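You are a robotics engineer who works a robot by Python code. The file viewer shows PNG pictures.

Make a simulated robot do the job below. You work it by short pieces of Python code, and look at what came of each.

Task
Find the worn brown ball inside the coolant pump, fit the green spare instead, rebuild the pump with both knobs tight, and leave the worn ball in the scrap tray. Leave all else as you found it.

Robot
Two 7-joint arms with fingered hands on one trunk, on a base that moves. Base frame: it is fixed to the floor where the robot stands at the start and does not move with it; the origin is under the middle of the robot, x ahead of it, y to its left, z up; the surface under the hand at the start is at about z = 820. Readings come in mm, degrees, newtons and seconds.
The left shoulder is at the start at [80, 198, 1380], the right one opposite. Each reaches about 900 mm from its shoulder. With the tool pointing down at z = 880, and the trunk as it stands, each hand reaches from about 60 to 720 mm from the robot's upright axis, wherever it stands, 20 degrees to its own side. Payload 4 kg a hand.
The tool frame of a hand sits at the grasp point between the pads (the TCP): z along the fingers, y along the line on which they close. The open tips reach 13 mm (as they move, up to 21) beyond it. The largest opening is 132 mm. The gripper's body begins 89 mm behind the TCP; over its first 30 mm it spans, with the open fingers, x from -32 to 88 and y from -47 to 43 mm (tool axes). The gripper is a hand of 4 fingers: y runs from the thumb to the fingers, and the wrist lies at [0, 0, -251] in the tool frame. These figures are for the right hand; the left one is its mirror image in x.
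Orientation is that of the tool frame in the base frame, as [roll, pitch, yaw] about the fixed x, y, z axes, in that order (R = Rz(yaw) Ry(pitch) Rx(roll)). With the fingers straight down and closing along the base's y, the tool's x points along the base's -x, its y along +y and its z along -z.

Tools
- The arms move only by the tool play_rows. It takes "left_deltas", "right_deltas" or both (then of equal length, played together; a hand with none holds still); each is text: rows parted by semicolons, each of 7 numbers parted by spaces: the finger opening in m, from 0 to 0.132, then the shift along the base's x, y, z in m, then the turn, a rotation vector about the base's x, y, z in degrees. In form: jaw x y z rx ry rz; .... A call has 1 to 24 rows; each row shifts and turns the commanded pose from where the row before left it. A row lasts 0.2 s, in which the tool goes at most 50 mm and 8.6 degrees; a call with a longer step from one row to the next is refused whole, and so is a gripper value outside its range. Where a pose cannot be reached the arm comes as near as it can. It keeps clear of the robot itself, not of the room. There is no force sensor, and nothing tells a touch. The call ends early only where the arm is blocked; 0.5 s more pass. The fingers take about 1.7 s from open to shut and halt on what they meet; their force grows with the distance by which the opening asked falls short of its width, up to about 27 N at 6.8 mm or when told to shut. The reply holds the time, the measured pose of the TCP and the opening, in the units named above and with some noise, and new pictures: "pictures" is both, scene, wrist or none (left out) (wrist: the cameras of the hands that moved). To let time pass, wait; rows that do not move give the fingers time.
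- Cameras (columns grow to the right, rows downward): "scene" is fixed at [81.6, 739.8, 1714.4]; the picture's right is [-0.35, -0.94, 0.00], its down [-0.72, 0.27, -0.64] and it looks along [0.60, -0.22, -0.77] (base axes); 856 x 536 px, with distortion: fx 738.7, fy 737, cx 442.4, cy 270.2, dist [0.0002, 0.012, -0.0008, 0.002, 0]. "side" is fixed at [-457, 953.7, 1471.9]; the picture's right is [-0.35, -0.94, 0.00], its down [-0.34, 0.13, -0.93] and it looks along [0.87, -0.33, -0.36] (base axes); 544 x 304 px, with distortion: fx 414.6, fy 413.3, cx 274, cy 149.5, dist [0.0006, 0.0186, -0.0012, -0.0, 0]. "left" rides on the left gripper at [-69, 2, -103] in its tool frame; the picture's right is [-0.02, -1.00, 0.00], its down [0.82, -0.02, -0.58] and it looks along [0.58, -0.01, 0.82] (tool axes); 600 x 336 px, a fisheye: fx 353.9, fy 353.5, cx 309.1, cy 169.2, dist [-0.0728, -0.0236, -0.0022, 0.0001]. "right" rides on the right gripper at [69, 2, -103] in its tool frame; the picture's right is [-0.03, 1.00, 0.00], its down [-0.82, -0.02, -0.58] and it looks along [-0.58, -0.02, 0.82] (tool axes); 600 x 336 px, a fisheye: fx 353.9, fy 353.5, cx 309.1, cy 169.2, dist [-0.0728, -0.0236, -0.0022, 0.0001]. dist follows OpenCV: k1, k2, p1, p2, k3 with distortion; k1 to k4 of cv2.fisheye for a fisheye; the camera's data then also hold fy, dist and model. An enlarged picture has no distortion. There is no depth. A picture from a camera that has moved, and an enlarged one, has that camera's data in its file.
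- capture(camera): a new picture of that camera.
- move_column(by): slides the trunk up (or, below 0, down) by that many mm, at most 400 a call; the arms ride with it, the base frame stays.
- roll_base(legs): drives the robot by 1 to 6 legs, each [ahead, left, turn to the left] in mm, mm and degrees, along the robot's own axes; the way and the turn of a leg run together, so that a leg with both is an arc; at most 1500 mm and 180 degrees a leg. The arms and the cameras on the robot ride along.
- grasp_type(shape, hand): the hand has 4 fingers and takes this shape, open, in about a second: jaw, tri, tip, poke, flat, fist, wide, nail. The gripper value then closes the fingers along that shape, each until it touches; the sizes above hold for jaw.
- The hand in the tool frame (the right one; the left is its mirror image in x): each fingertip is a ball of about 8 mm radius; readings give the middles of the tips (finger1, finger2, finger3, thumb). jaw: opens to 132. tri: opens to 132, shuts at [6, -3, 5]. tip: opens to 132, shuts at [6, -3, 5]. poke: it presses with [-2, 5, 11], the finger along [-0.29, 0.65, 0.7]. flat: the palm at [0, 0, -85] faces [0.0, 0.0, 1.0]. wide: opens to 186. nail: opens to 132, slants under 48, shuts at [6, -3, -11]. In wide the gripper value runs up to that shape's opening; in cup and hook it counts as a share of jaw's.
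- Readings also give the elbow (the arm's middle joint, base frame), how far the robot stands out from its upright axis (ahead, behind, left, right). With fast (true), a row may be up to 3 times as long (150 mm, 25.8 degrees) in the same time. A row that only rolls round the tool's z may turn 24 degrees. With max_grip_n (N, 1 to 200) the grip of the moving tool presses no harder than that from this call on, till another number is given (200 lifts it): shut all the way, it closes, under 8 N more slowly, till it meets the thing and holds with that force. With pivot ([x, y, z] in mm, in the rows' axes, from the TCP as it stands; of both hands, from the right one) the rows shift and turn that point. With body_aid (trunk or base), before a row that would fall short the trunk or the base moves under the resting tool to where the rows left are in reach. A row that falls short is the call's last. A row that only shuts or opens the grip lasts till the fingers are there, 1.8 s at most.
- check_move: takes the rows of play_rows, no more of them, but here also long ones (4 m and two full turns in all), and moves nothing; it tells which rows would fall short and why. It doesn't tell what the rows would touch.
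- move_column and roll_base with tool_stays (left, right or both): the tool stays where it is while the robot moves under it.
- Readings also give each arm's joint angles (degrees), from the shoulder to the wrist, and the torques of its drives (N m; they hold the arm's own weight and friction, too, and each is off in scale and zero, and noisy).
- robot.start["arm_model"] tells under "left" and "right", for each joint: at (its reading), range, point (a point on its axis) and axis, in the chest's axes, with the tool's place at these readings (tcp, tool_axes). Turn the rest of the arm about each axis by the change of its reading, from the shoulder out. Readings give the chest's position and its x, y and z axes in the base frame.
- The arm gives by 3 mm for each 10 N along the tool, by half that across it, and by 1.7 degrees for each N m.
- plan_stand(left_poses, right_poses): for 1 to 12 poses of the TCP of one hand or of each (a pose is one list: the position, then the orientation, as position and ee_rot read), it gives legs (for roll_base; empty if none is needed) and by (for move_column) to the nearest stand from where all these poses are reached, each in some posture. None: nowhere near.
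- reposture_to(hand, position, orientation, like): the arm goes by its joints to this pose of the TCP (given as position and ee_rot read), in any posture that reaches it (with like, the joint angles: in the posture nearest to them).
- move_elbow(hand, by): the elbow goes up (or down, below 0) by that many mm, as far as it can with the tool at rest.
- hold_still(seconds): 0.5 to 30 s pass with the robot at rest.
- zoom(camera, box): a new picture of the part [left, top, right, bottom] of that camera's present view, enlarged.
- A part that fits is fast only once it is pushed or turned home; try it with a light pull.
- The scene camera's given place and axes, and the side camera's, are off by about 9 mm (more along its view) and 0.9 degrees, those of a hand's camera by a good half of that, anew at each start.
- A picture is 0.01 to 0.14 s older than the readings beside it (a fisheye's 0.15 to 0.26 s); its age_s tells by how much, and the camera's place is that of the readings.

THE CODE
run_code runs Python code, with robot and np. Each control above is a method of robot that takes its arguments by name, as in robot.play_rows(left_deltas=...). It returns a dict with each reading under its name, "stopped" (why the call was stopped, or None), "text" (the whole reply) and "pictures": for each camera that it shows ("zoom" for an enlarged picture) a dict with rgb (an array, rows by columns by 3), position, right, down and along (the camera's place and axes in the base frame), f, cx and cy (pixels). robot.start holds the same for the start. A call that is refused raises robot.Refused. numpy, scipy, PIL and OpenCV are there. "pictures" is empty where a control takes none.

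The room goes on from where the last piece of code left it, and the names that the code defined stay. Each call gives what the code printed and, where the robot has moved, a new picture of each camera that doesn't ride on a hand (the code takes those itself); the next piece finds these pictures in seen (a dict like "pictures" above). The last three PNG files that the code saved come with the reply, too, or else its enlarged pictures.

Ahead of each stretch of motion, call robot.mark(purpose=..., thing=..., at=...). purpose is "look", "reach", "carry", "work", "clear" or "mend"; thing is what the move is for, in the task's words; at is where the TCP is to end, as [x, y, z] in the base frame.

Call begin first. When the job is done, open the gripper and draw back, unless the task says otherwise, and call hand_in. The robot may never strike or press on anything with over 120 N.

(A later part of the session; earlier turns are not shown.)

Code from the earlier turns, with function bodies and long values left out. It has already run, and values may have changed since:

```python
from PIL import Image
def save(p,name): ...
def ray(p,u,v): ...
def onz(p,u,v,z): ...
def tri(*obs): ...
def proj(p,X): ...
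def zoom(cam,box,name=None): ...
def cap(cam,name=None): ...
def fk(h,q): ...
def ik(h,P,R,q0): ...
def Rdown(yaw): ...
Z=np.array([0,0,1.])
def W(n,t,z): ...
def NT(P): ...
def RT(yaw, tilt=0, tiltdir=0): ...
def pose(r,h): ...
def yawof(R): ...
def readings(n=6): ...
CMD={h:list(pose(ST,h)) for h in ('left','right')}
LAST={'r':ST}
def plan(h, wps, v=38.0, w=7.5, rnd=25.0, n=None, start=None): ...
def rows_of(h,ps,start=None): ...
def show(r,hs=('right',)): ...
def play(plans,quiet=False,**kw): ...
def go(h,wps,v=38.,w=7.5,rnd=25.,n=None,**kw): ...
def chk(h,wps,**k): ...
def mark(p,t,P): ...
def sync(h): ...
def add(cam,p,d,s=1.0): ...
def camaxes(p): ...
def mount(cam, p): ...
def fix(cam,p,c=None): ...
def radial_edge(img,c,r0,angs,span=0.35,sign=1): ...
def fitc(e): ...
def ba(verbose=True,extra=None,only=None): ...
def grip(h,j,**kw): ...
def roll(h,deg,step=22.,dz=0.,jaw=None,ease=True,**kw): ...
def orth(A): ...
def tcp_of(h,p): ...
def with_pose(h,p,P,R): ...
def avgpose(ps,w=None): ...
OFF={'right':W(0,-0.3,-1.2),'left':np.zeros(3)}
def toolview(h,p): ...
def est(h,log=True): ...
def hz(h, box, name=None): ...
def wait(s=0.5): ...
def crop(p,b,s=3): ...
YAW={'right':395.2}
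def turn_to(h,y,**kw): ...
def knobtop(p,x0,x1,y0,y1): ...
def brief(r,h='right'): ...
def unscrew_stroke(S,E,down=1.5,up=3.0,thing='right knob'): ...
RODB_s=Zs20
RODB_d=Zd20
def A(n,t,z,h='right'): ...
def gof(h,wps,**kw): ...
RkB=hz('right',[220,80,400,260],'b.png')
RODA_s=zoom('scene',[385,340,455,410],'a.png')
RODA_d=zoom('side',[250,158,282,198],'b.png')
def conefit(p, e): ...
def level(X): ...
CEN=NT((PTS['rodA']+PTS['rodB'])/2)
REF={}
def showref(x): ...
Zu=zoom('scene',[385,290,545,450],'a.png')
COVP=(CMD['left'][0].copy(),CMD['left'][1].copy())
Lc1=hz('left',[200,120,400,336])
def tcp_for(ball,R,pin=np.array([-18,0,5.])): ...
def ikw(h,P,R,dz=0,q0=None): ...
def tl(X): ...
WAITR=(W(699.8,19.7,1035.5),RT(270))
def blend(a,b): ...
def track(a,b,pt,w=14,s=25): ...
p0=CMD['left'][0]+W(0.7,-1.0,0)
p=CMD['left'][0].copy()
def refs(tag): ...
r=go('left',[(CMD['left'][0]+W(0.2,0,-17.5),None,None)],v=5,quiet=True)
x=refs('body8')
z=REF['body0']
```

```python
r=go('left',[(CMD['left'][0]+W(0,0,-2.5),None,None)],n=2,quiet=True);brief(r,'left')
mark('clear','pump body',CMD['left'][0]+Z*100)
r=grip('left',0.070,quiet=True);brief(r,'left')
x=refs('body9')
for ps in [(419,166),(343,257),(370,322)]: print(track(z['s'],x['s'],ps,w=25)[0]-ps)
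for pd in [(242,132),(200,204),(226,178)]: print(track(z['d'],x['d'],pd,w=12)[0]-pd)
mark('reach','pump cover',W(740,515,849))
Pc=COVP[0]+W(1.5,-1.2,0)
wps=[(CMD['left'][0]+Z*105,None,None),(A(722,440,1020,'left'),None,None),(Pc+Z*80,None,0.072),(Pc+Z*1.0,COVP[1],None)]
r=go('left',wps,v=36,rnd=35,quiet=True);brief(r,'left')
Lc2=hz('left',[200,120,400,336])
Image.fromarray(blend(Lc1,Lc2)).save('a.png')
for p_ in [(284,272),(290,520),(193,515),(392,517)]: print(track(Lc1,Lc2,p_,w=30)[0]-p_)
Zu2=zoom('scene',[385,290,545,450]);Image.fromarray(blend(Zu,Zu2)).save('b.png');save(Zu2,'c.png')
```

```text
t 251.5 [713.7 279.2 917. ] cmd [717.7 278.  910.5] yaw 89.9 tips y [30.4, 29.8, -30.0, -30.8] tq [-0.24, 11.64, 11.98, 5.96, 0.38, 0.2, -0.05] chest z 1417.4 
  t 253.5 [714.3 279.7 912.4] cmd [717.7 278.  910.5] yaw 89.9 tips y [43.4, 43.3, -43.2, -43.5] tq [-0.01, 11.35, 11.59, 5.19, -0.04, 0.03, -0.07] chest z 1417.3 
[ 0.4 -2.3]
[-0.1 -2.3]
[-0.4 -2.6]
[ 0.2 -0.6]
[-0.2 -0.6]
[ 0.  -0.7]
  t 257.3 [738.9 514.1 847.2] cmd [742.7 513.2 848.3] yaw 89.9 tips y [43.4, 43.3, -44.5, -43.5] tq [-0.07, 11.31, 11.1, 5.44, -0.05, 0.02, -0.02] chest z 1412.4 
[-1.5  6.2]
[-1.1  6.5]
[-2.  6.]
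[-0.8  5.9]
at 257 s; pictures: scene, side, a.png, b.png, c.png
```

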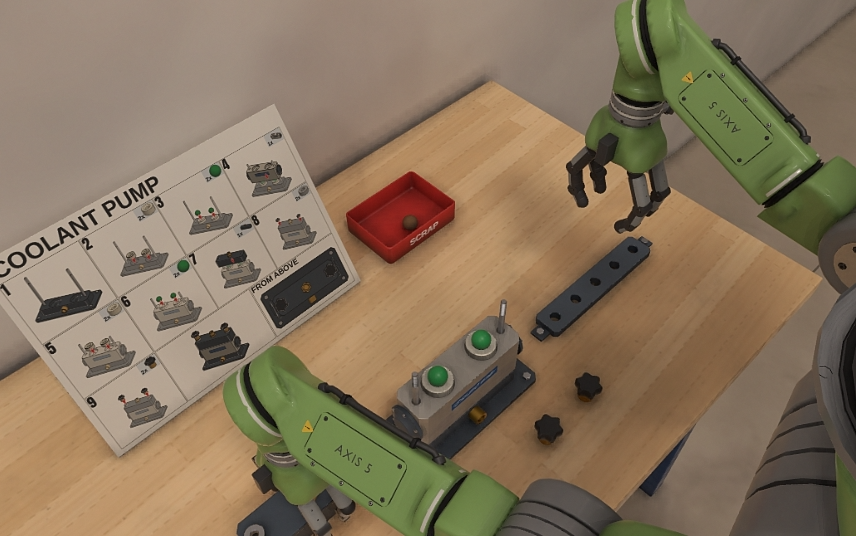

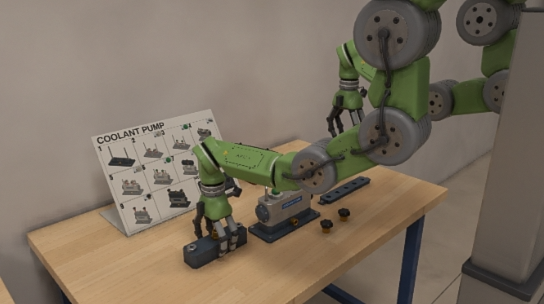

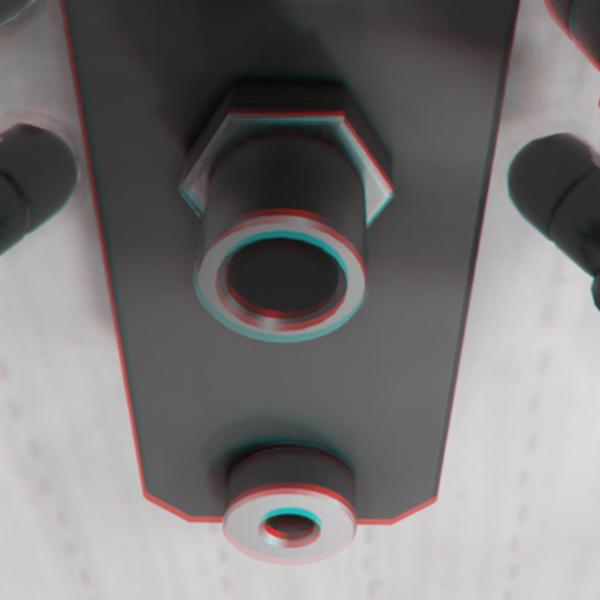

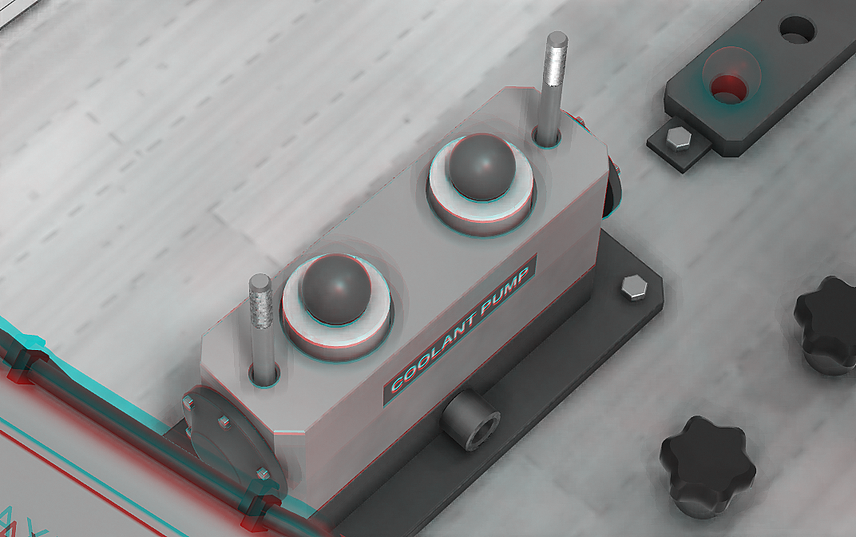

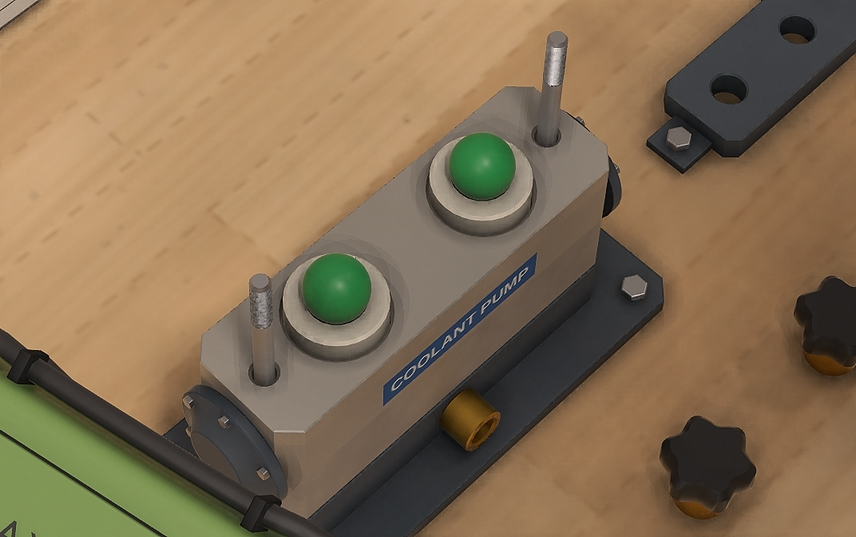

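```python
r=go('left',[(CMD['left'][0]+W(0.2,0.5,1.2),None,0.064)],n=1,quiet=True)
r=grip('left',0.0,max_grip_n=22,quiet=True);brief(r,'left')
C4=REF['cov4']['cmd'];Pover=C4[0]+W(1.6,-1.0,3)
mark('carry','pump cover',W(CEN[0],CEN[1],956))
r=go('left',[(CMD['left'][0]+Z*12,None,None)],v=6,quiet=True);brief(r,'left')
Lc3=hz('left',[200,120,400,336])
for p_ in [(284,256),(290,510),(193,505),(392,507)]: print(track(REF['cov4']['l'],Lc3,p_,w=30)[0]-p_)
wps=[(A(738,502,1040,'left'),None,None),(Pover+Z*14,C4[1],None),(Pover,None,None)]
r=go('left',wps,v=27,rnd=45,quiet=True)
brief(wait(1.0),'left')
def refs(tag):
    REF[tag]={'s':zoom('scene',[380,315,460,415]),'d':zoom('side',[248,140,322,195]),'r':hz('right',[225,200,375,336]),'l':hz('left',[200,120,400,336]),'cmd':(CMD['left'][0].copy(),CMD['left'][1].copy()),'rd':pose(LAST['r'],'left')}
    return REF[tag]
x=refs('cov5');y=REF['cov4'];showref(x)
def covpos(x):
    out={}
    for nm,ps,pd,w1,w2 in [('washer',(392,173),(166,120),45,20),('c1bot',(413,399),(175,234),25,12),('outlet',None,(275,52),0,18),('c3bot',None,(420,141),0,10)]:
        b,qb=track(y['d'],x['d'],pd,w=w2)
        if ps is None: print(nm,b-pd,qb);continue
        a,qa=track(y['s'],x['s'],ps,w=w1,s=35)
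        X0=NT(tri((fix('scene',y['s']),*ps),(fix('side',y['d']),*pd))[0]);X1=NT(tri((fix('scene',x['s']),*a),(fix('side',x['d']),*b))[0]);print(nm,X0,X1,X1-X0,qa,qb);out[nm]=X1
    return out
covpos(x)
```

```text
t 258.9 [740.3 515.4 848. ] cmd [742.9 513.7 849.5] yaw 89.9 tips y [32.1, 32.9, -33.8, -34.0] tq [0.2, 12.34, 12.04, 5.99, 0.02, 0.11, -0.04] chest z 1412.4 
  t 260.2 [740.2 515.4 863.4] cmd [742.9 513.7 861.5] yaw 89.9 tips y [32.1, 32.9, -33.5, -33.3] tq [0.27, 15.18, 13.93, 7.18, -0.01, -0.06, -0.04] chest z 1413.7 
[ 1.9 13.9]
[ 0.7 12.2]
[-1.6 11.1]
[ 1.8 11.1]
  t 265.8 [ 713.8  278.7 1024.5] cmd [ 717.4  278.6 1023.3] yaw 89.9 tips y [32.1, 32.9, -33.5, -33.3] tq [0.43, 13.79, 15.46, 7.42, -0.06, 0.03, -0.03] chest z 1412.7 
washer [ 714.8  355.2 1042.7] [ 713.5  354.8 1046.5] [-1.3 -0.4  3.8] 0.97 0.85
c1bot [694.2 369.5 993.7] [694.8 368.9 996.9] [ 0.5 -0.6  3.2] 0.81 0.95
outlet [ 2.2 -6.6] 0.98
c3bot [ 2.2 -5.8] 0.99
at 266 s; pictures: scene, side, a.png, b.png, c.png
```

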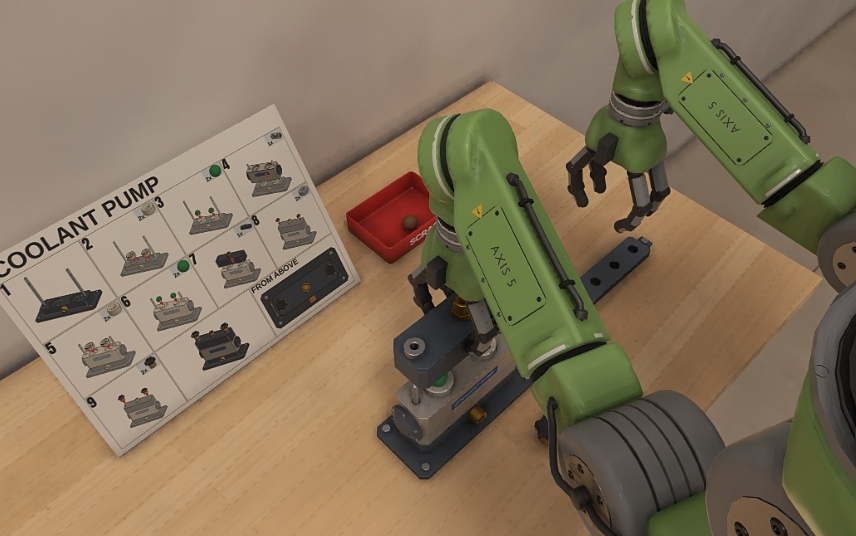

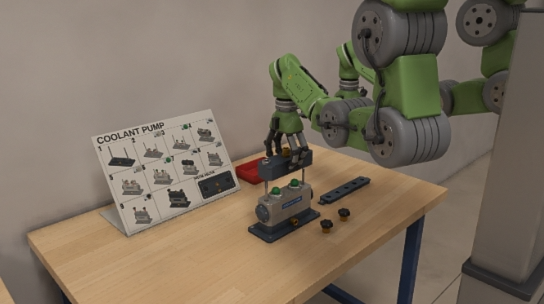

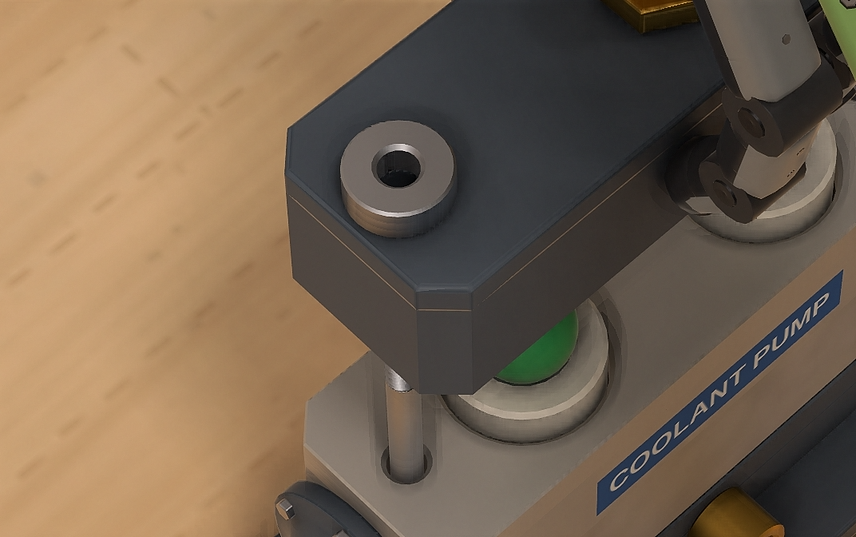

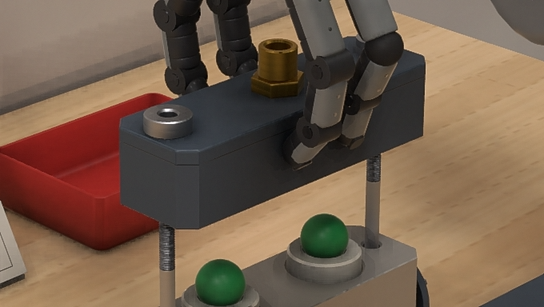

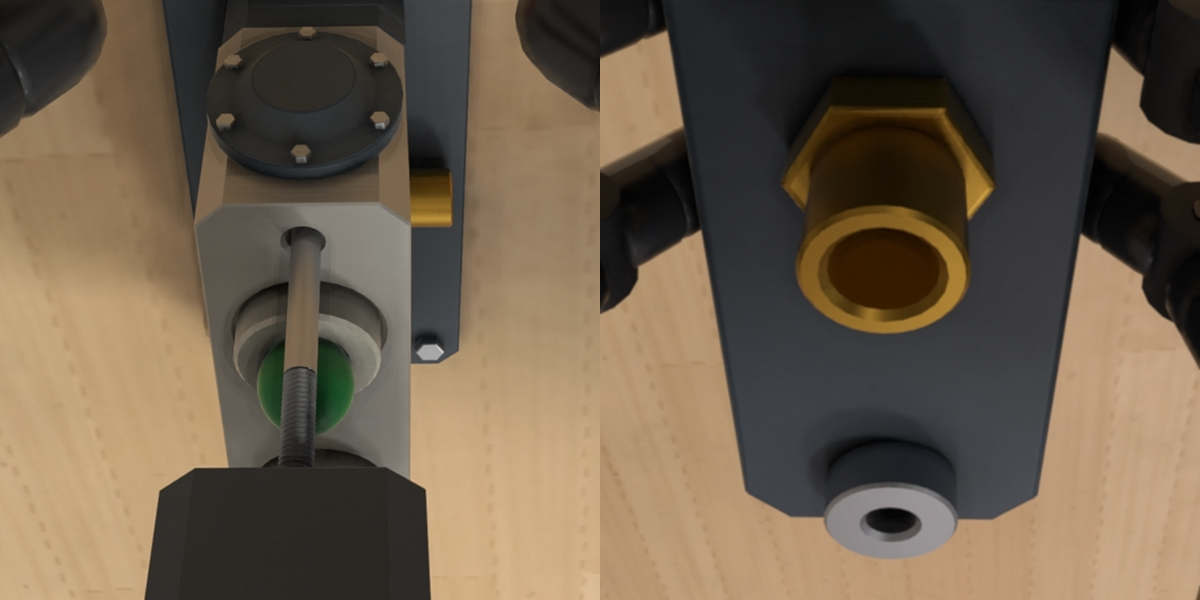

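```python
p0=CMD['left'][0]+W(0.2,1.0,0)
r=go('left',[(p0-Z*3,None,None),(p0-Z*15,None,None)],v=4,rnd=0,quiet=True);brief(r,'left')
ok=r['left_joint torques'][2]>13.8
if ok:
    r=go('left',[(p0-Z*43,None,None)],v=8,quiet=True);brief(r,'left')
def refs(tag):
    REF[tag]={'s':zoom('scene',[385,340,455,410]),'d':zoom('side',[248,150,322,205]),'r':hz('right',[225,180,375,336]),'l':hz('left',[200,120,400,336]),'cmd':(CMD['left'][0].copy(),CMD['left'][1].copy()),'rd':pose(LAST['r'],'left')}
    return REF[tag]
showref(refs('cov6'))
```

```text
t 267.2 [ 714.2  280.9 1009.2] cmd [ 717.6  279.6 1008.3] yaw 89.9 tips y [32.1, 32.9, -33.5, -33.3] tq [-0.02, 13.37, 15.42, 7.54, -0.12, 0.08, -0.08] chest z 1412.7 
  t 268.7 [714.4 282.  981.6] cmd [717.6 279.6 980.3] yaw 89.9 tips y [32.1, 32.9, -33.5, -33.3] tq [0.69, 13.54, 15.19, 7.95, -0.23, 0.04, -0.04] chest z 1412.7
at 269 s; pictures: scene, side, a.png, b.png, c.png
```

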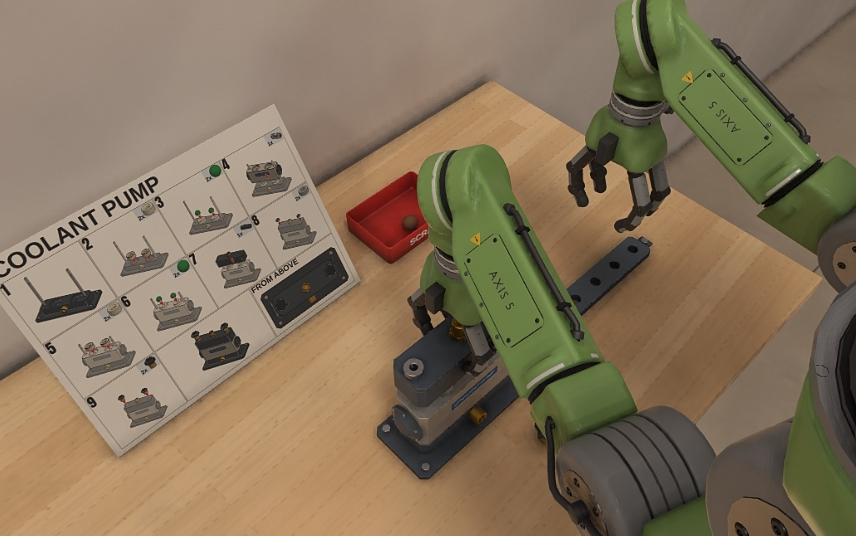

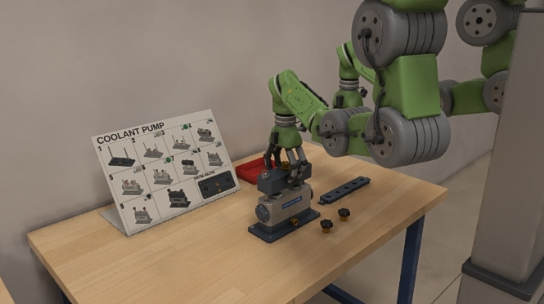

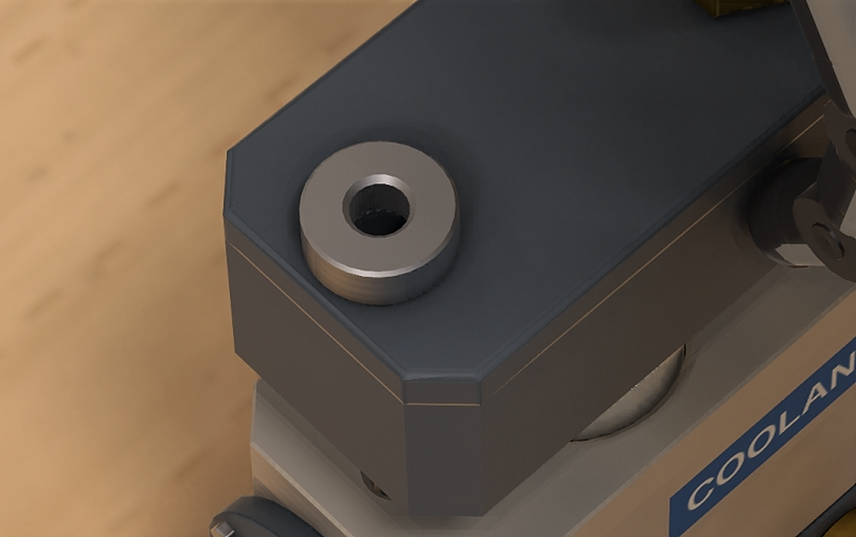

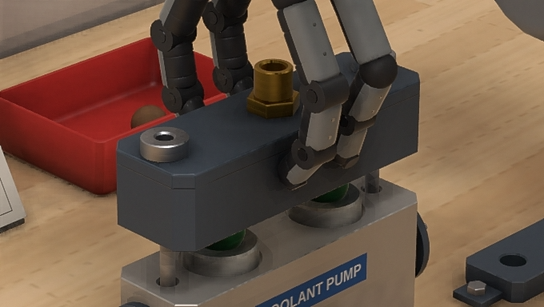

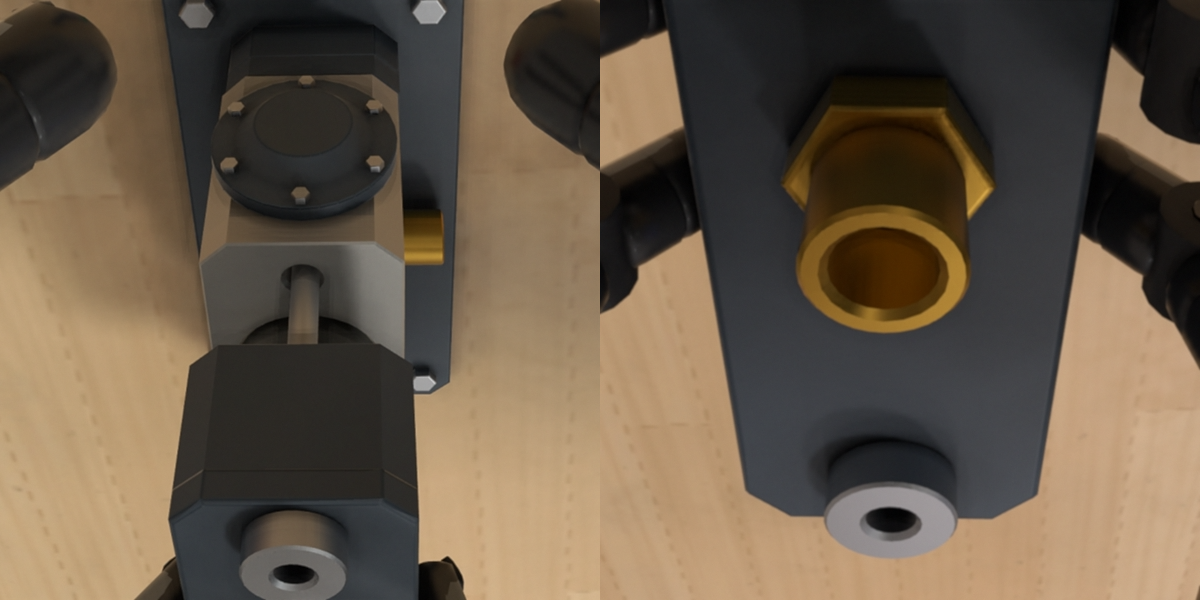

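```python
p0=CMD['left'][0]+W(-0.5,-1.0,0)
r=go('left',[(p0-Z*1,None,None),(p0-Z*13,None,None)],v=3.5,rnd=0,quiet=True);brief(r,'left')
showref(refs('cov7'))
```

```text
t 270.2 [713.8 280.8 969.2] cmd [717.1 278.6 967.3] yaw 89.9 tips y [32.1, 32.9, -33.5, -33.3] tq [-0.28, 13.34, 15.38, 7.93, -0.14, 0.08, -0.05] chest z 1412.7
at 270 s; pictures: scene, side, a.png, b.png, c.png
```

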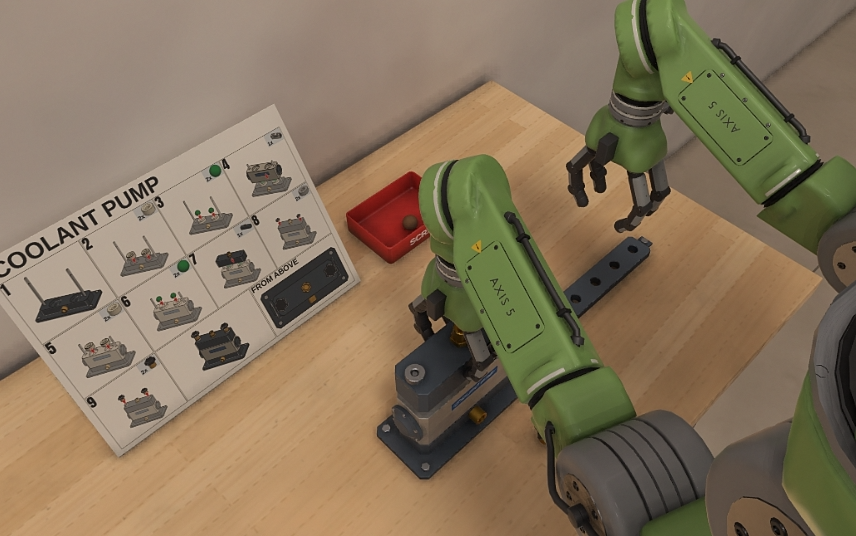

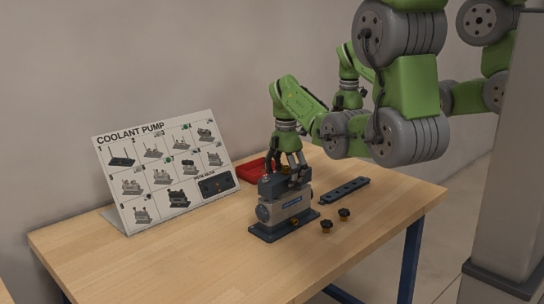

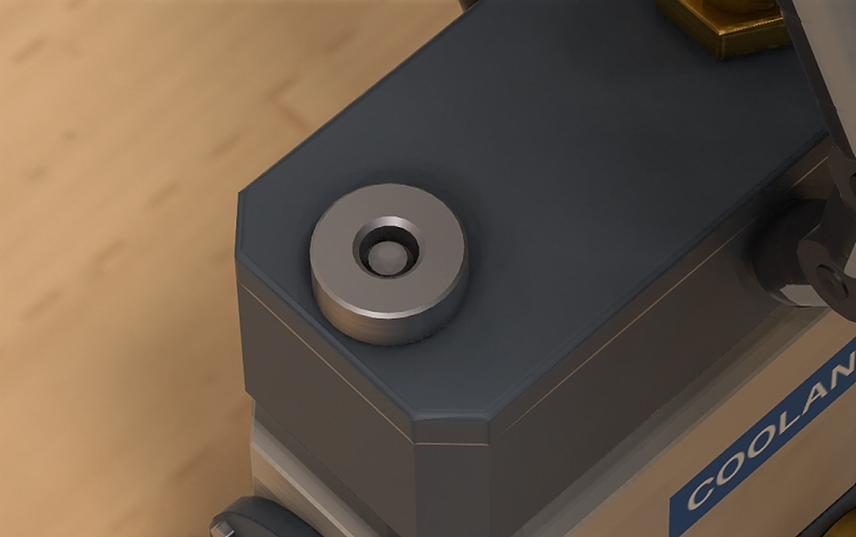

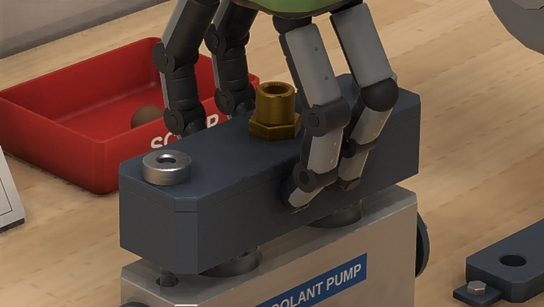

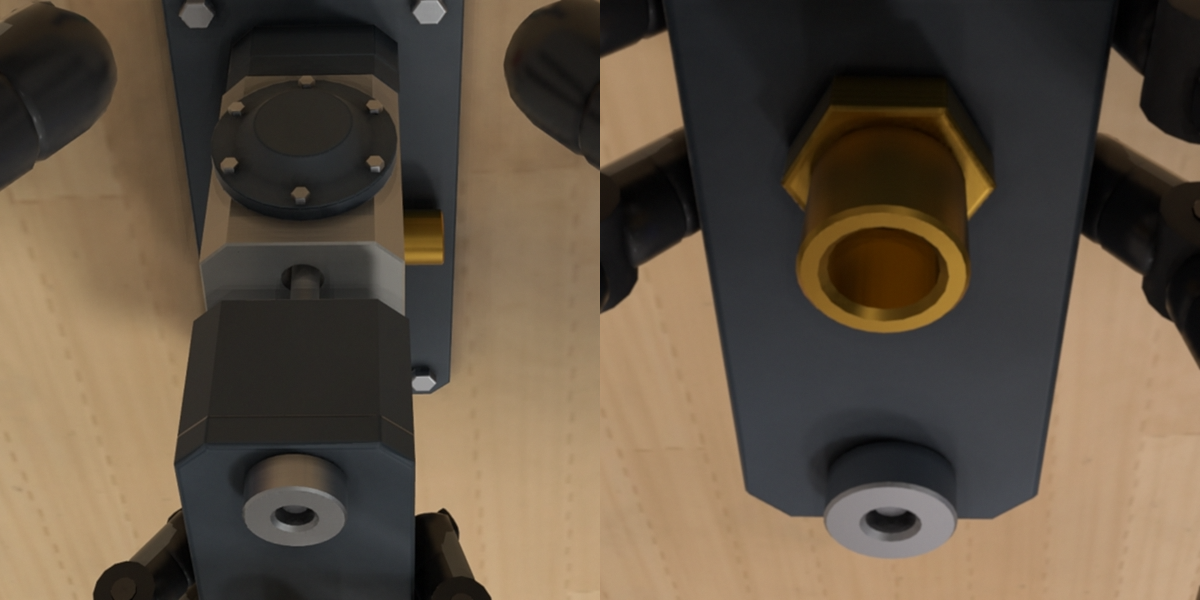

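```python
r=go('left',[(CMD['left'][0]+W(0.4,0,-17),None,None)],v=4.5,quiet=True);brief(r,'left')
x=refs('cov8');z=REF['cov0']
for ps in [(390,345),(450,480),(735,70)]: print(track(z['s'],x['s'],ps,w=40)[0]-ps)
for pd in [(166,200),(185,238),(275,125)]: print(track(z['d'],x['d'],pd,w=16)[0]-pd)
showref(x)
```

```text
t 271.9 [715.4 281.2 953.9] cmd [717.5 278.6 950.3] yaw 89.9 tips y [32.1, 32.9, -33.5, -33.3] tq [0.09, 13.2, 15.25, 7.71, -0.06, 0.08, 0.01] chest z 1412.7 
[-1.1 -4.5]
[-1.8 -5.2]
[-1.9 -4.8]
[-0.1 -1. ]
[-0.6 -1.1]
[-0.4 -0.9]
at 272 s; pictures: scene, side, a.png, b.png, c.png
```

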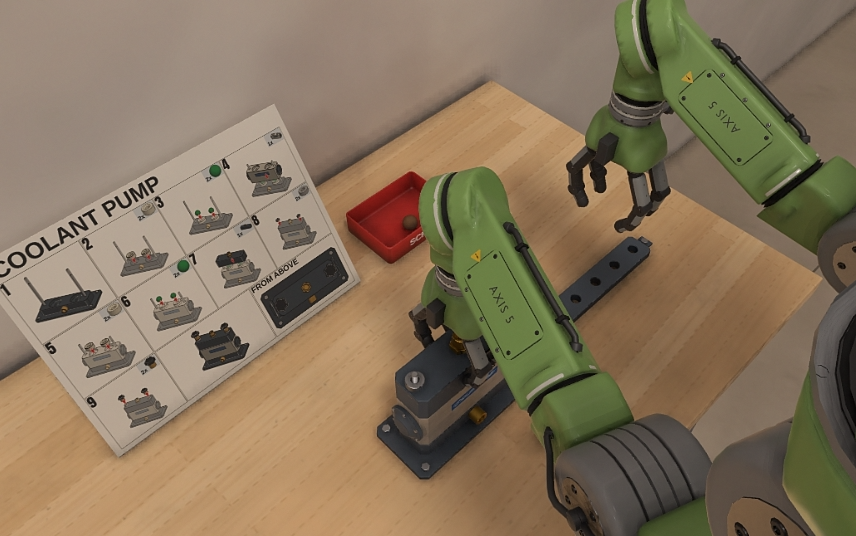

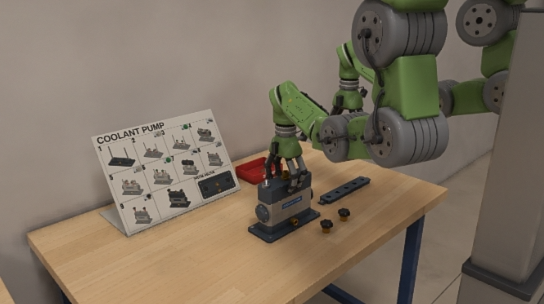

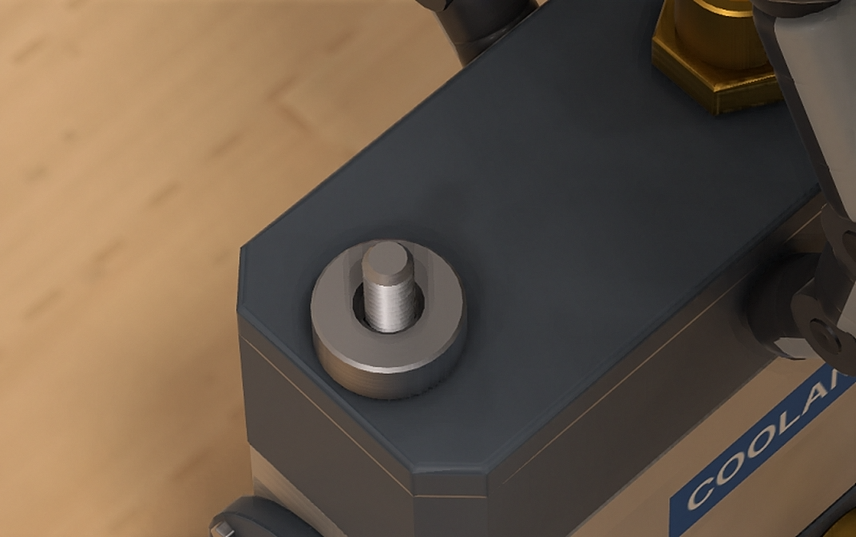

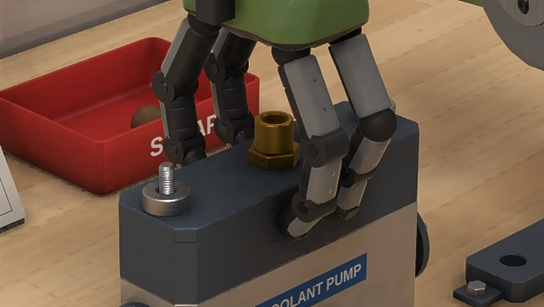

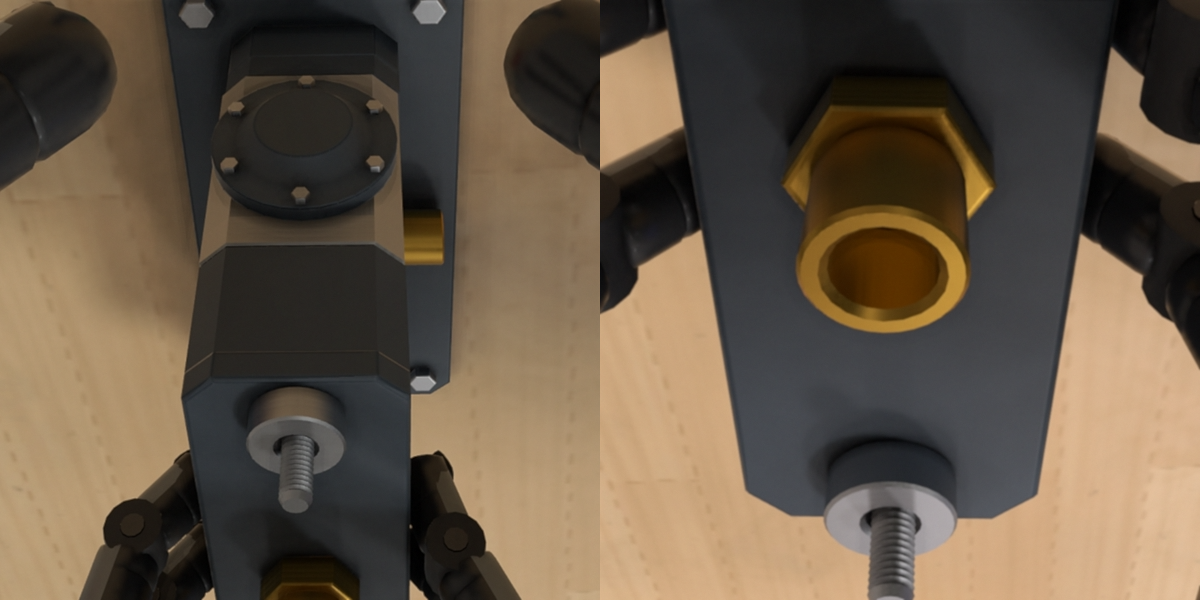

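```python
r=go('left',[(CMD['left'][0]+W(0,0,-2),None,None)],n=2,quiet=True);brief(r,'left')
mark('clear','pump cover',W(730,620,1070))
r=grip('left',0.072,quiet=True);brief(r,'left')
wps=[(CMD['left'][0]+Z*80,None,0.08),(A(720,420,1060,'left'),None,0.1),(A(730,620,1070,'left'),RT(100),0.1)]
r=go('left',wps,v=38,rnd=35,quiet=True);brief(r,'left')
sA=zoom('scene',[385,340,455,410]);dA=zoom('side',[250,158,282,198]);sB=zoom('scene',[470,260,540,330]);dB=zoom('side',[290,145,322,185])
for ps in [(390,345),(450,480),(735,70)]: print(track(RODA_s,sA,ps,w=40)[0]-ps)
for pd in [(272,215),(300,255),(420,130)]: print(track(RODA_d,dA,pd,w=20)[0]-pd)
print(track(RODB_s,sB,(412,410),w=40)[0]-(412,410),track(RODB_d,dB,(252,195),w=16)[0]-(252,195))
ZkA=zoom('scene',[518,405,578,452],'a.png');ZkB=zoom('scene',[558,362,618,409],'b.png');Dk=zoom('side',[312,200,358,240],'c.png')
```

```text
t 272.7 [715.  280.8 954.2] cmd [717.5 278.6 948.3] yaw 90.1 tips y [29.4, 29.1, -29.8, -29.7] tq [0.5, 10.19, 12.08, 5.65, 0.03, 0.03, -0.16] chest z 1411.5 
  t 274.2 [713.5 280.1 951.3] cmd [717.5 278.6 948.3] yaw 90.0 tips y [43.5, 44.0, -44.5, -43.7] tq [-0.04, 10.93, 12.09, 5.53, -0.02, 0.0, -0.03] chest z 1411.4 
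  t 278.1 [ 727.5  619.1 1070.1] cmd [ 731.2  619.4 1068.8] yaw 99.8 tips y [57.1, 58.3, -58.5, -57.7] tq [-0.07, 12.8, 12.17, 4.99, -0.05, -0.01, -0.03] chest z 1408.9 
[ 0.5 -4.8]
[-0.1 -5.4]
[ 0.9 -3.2]
[ 0.1 -0.8]
[-0.1 -1.1]
[ 0.8 -0.8]
[ 3.4 -0.5] [ 0.7 -0. ]
at 278 s; pictures: scene, side, a.png, b.png, c.png
```

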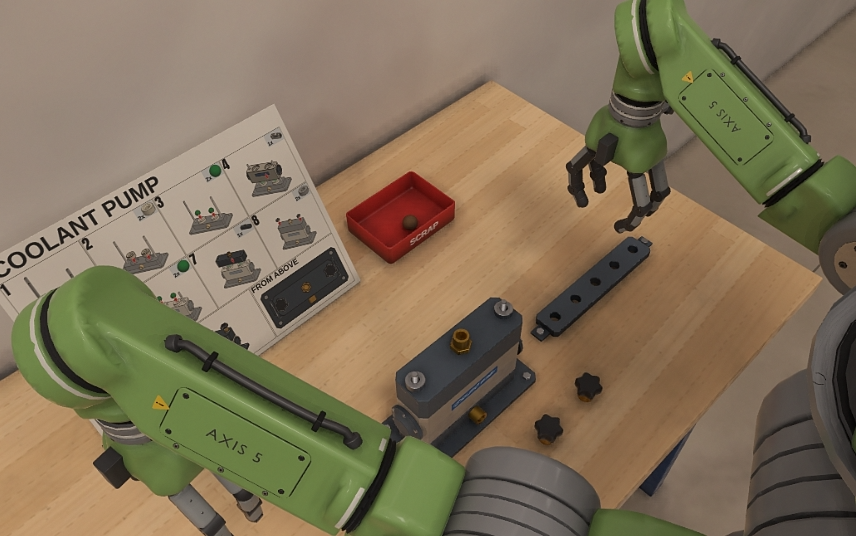

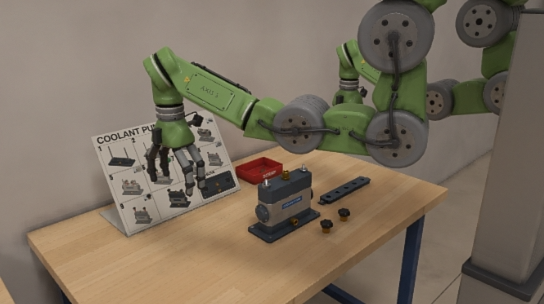

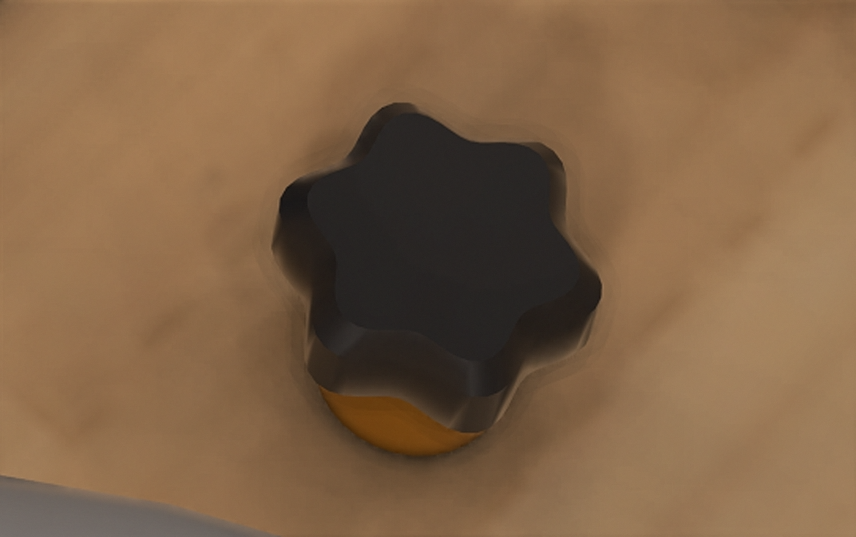

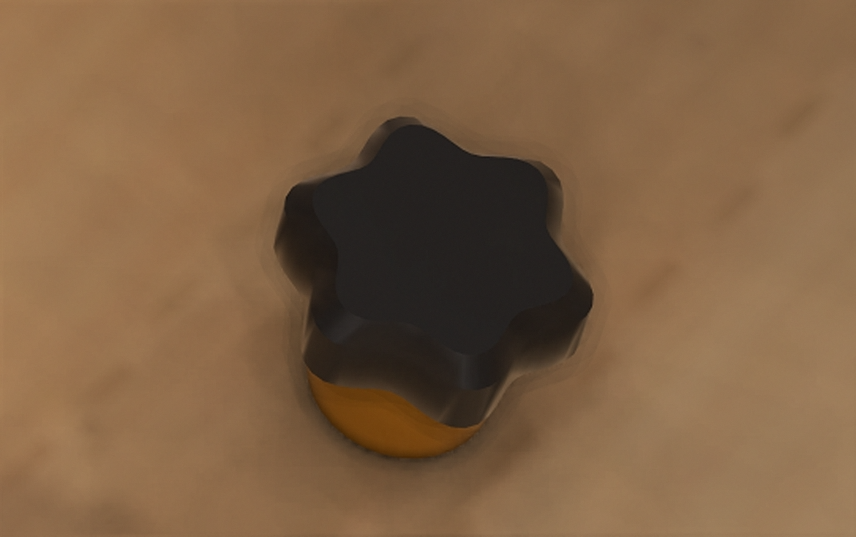

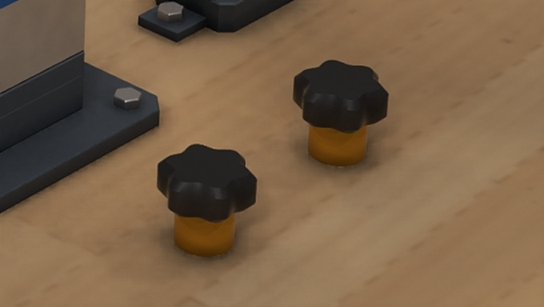

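```python
KN={}
for nm,p,pts,pd in [('A',ZkA,[(410,113),(540,152),(577,280),(478,359),(345,315),(310,193)],(207,163)),('B',ZkB,[(412,125),(534,166),(570,283),(471,353),(346,308),(316,192)],(340,77))]:
    X,e=tri((fix('scene',p),*np.mean(pts,0)),(fix('side',Dk),*pd))
    P=np.array([NT(onz(fix('scene',p),u,v,853.5)) for u,v in pts]);c=P.mean(0);d=P-c
    a=np.degrees(np.arctan2(d[:,1],d[:,0]));ang=np.degrees(np.angle(np.exp(6j*np.radians(a)).mean()))/6
    print(nm,NT(X),e,c,np.hypot(d[:,0],d[:,1]),ang%60);KN[nm]=(c,ang%60)
print(NT(onz(fix('right',RkB),253,320,853.5)))
OFF['right']=W(1.4,0.3,5.0)
c,ang=KN['A'];yA=240+ang
mark('reach','left knob',W(c[0],c[1],852))
wps=[(A(620,170,985),RT((270+yA)/2),0.044),(A(c[0],c[1],930),RT(yA),None),(A(c[0],c[1],880),None,None)]
r=go('right',wps,v=36,rnd=30,quiet=True);brief(r);YAW['right']=yA
Rk=hz('right',[220,50,400,230],'a.png');print(proj(fix('right',Rk),W(*c)),proj(fix('right',toolview('right',Rk)),[0,0,880-853.5]))
```

```text
A [597.1 230.2 856. ] [0.5, 0.5] [597.4 228.6 853.5] [15.8 16.2 15.9 15.8 15.9 15.8] 25.61223605767401
B [601.7 142.2 856. ] [0.6, 0.6] [602.1 140.2 853.5] [15.7 15.9 15.8 15.9 15.9 15.6] 22.690355238658267
[601.4 139.1 853.5]
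  t 280.8 [596.8 227.1 880.9] cmd [596.  228.3 875. ] yaw 265.7 tips y [31.4, 31.4, -29.8, -29.9] tq [-0.7, 4.5, 12.45, 9.34, 0.14, -0.08, 0.3] chest z 1412.1 
[[271.2 297.2]] [[272.4 290.2]]
at 281 s; pictures: scene, side, a.png
```

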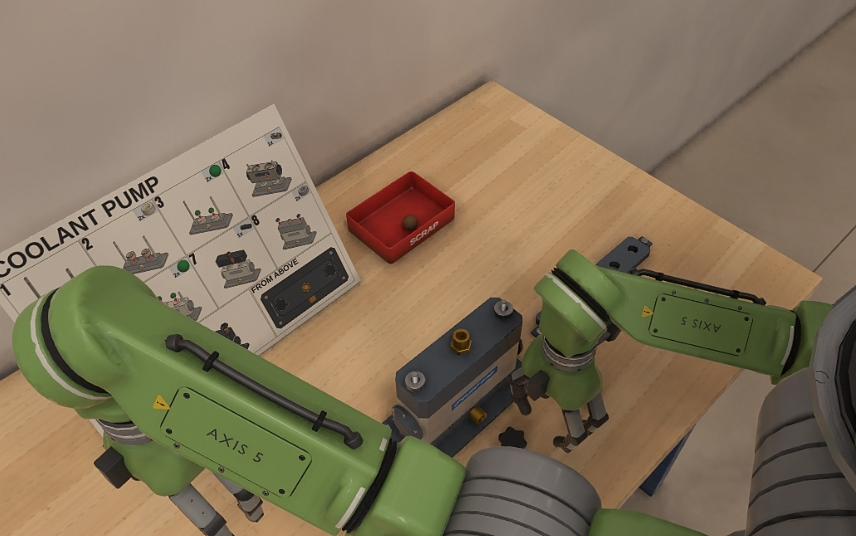

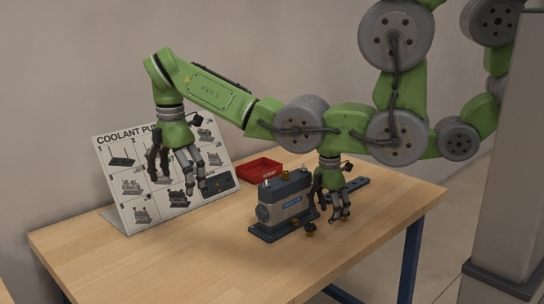

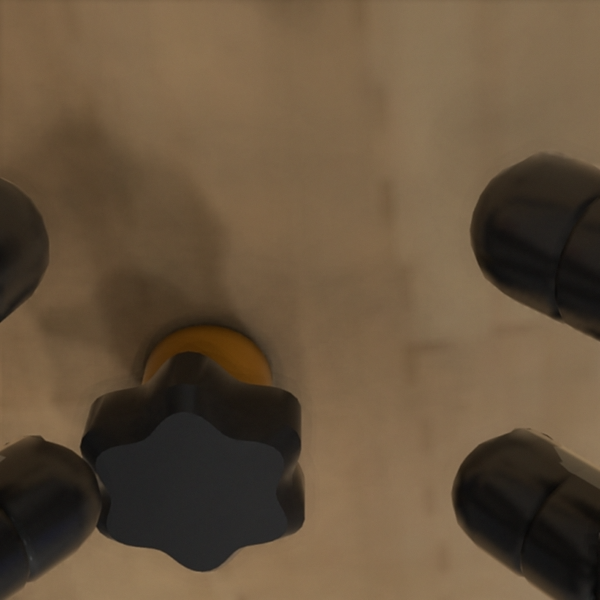

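```python
print(NT(onz(fix('right',Rk),195,490,853.5)))
S=cap('scene');Zk=zoom('scene',[480,400,580,470],'a.png')
for p,r_,j in plan('right',wps,v=36,rnd=30,start=WAITR): print(NT(p+OFF['right']),round(yawof(r_),1),j)
print(LAST['r']['text'])
r=wait(0.5);brief(r)
Zk2=zoom('scene',[480,400,580,470],'b.png');Dk2=zoom('side',[295,200,358,245],'c.png')
```

```text
[613.  261.  853.5]
[ 693.8   33.6 1035.5] 269.8 0.044
[ 680.5   58.2 1026.4] 269.4 0.044
[ 665.8   85.4 1016.3] 269.0 0.044
[ 651.   112.7 1006.2] 268.6 0.044
[636.3 139.9 996.1] 268.2 0.044
[622.6 166.4 984. ] 267.8 0.044
[612.1 190.5 965.8] 267.0 0.044
[603.2 213.7 943.4] 266.2 0.044
[597.8 227.6 917.3] 265.6 0.044
[597.4 228.6 893. ] 265.6 0.044
[597.4 228.6 880. ] 265.6 0.044
time: 280.8
left_position: [423.3, 856.1, 1069.7]
left_ee_rot: [179.8, 0.1, 123.1]
left_opening: 99.7
left_shape: jaw
left_fingertips: [[-17.6, 57.1, 5.3], [18.2, 58.3, 6.0], [17.9, -58.5, 5.7], [-18.2, -57.7, 5.8]]
left_joint angles: [24.7, -6.3, 83.0, 35.5, 59.1, -146.3, 43.9]
left_joint torques: [-0.01, 13.14, 12.05, 4.96, -0.05, 0.06, -0.06]
left_elbow: [218.2, 636.6, 1242.5]
right_position: [458.3, 444.6, 880.9]
right_ee_rot: [179.9, -0.3, -71.0]
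right_opening: 44.7
right_shape: jaw
right_fingertips: [[18.5, 31.4, 5.1], [-18.2, 31.4, 6.2], [-17.3, -29.8, 6.3], [17.4, -29.9, 4.7]]
right_joint angles: [-34.4, -27.1, 54.0, 70.6, 138.5, 120.9, -2.4]
right_joint torques: [-0.7, 4.5, 12.45, 9.34, 0.14, -0.08, 0.3]
right_elbow: [293.0, 184.1, 1128.9]
right joints allow a turn about the tool's z of: [180.0, -180.0]
trunk travel left (down, up): [-827.0, 13.0]
robot x, y, heading: [130.2, 306.0, 24.0]
stands out: [569.0, 275.0, 447.0, 319.0]
chest position: [126.5, 308.7, 1412.1]
chest axes: [[0.9166, 0.3999, -0.0018], [-0.3999, 0.9166, -0.0008], [0.0013, 0.0015, 1.0]]
  t 281.3 [596.7 227.  881.1] cmd [596.  228.3 875. ] yaw 265.7 tips y [31.4, 31.4, -29.8, -29.9] tq [-1.09, 4.64, 12.2, 9.05, 0.05, 0.03, 0.23] chest z 1412.0
at 281 s; pictures: scene, side, a.png, b.png, c.png
```

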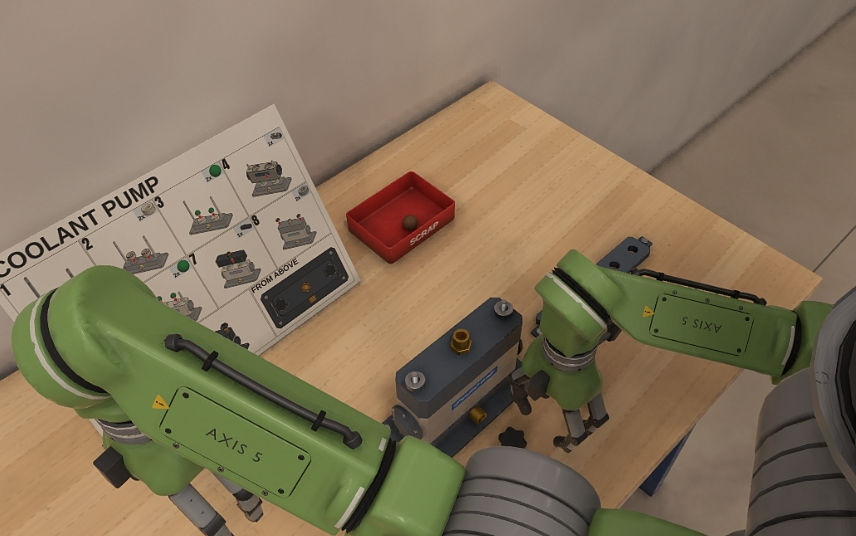

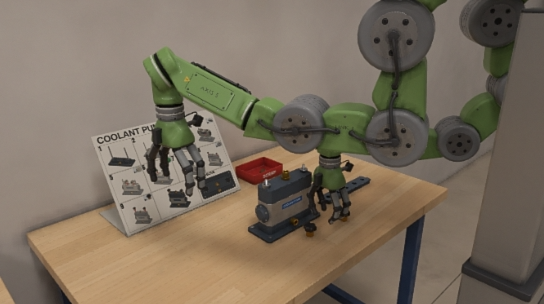

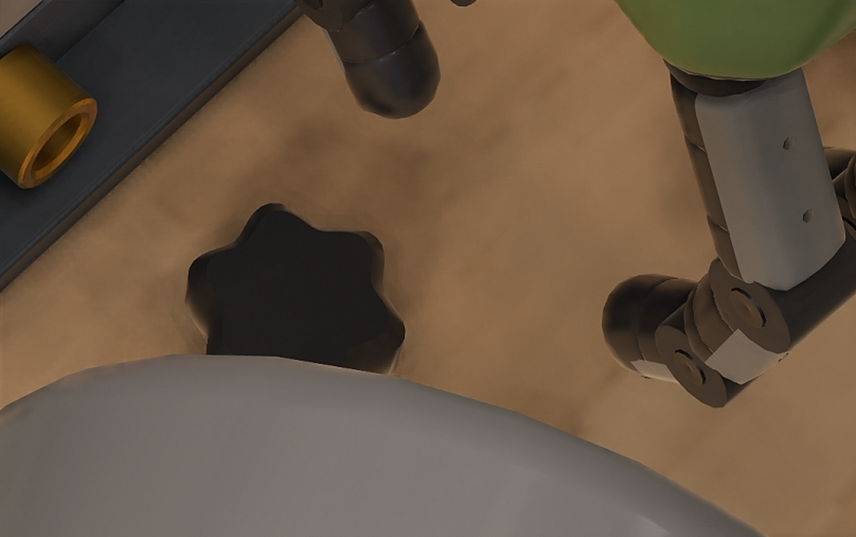

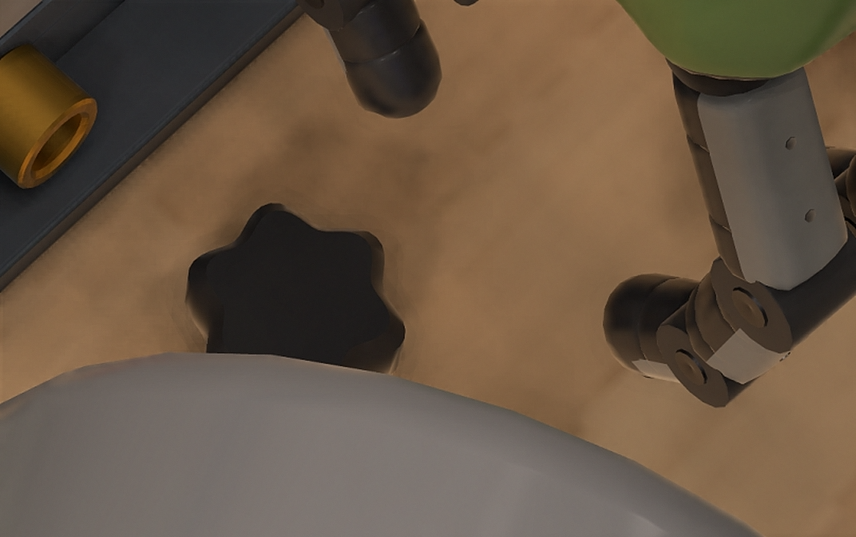

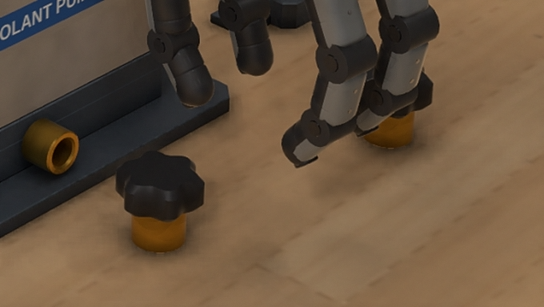

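```python
Pe,Re=est('right')
for a,b in [((750,305),(340,60)),((689,373),(320,132))]:
    X,e=tri((fix('scene',Zk2),*a),(fix('side',Dk2),*b));print(Re.T@(X-Pe),e)
Rk=hz('right',[220,110,340,230],'a.png')
Zall=zoom('scene',[335,160,665,480],'b.png')
```

```text
[-27.4  53.1 -45.7] [1.3, 1.3]
[-27.2  45.3  -9.8] [0.7, 0.7]
at 281 s; pictures: a.png, b.png
```

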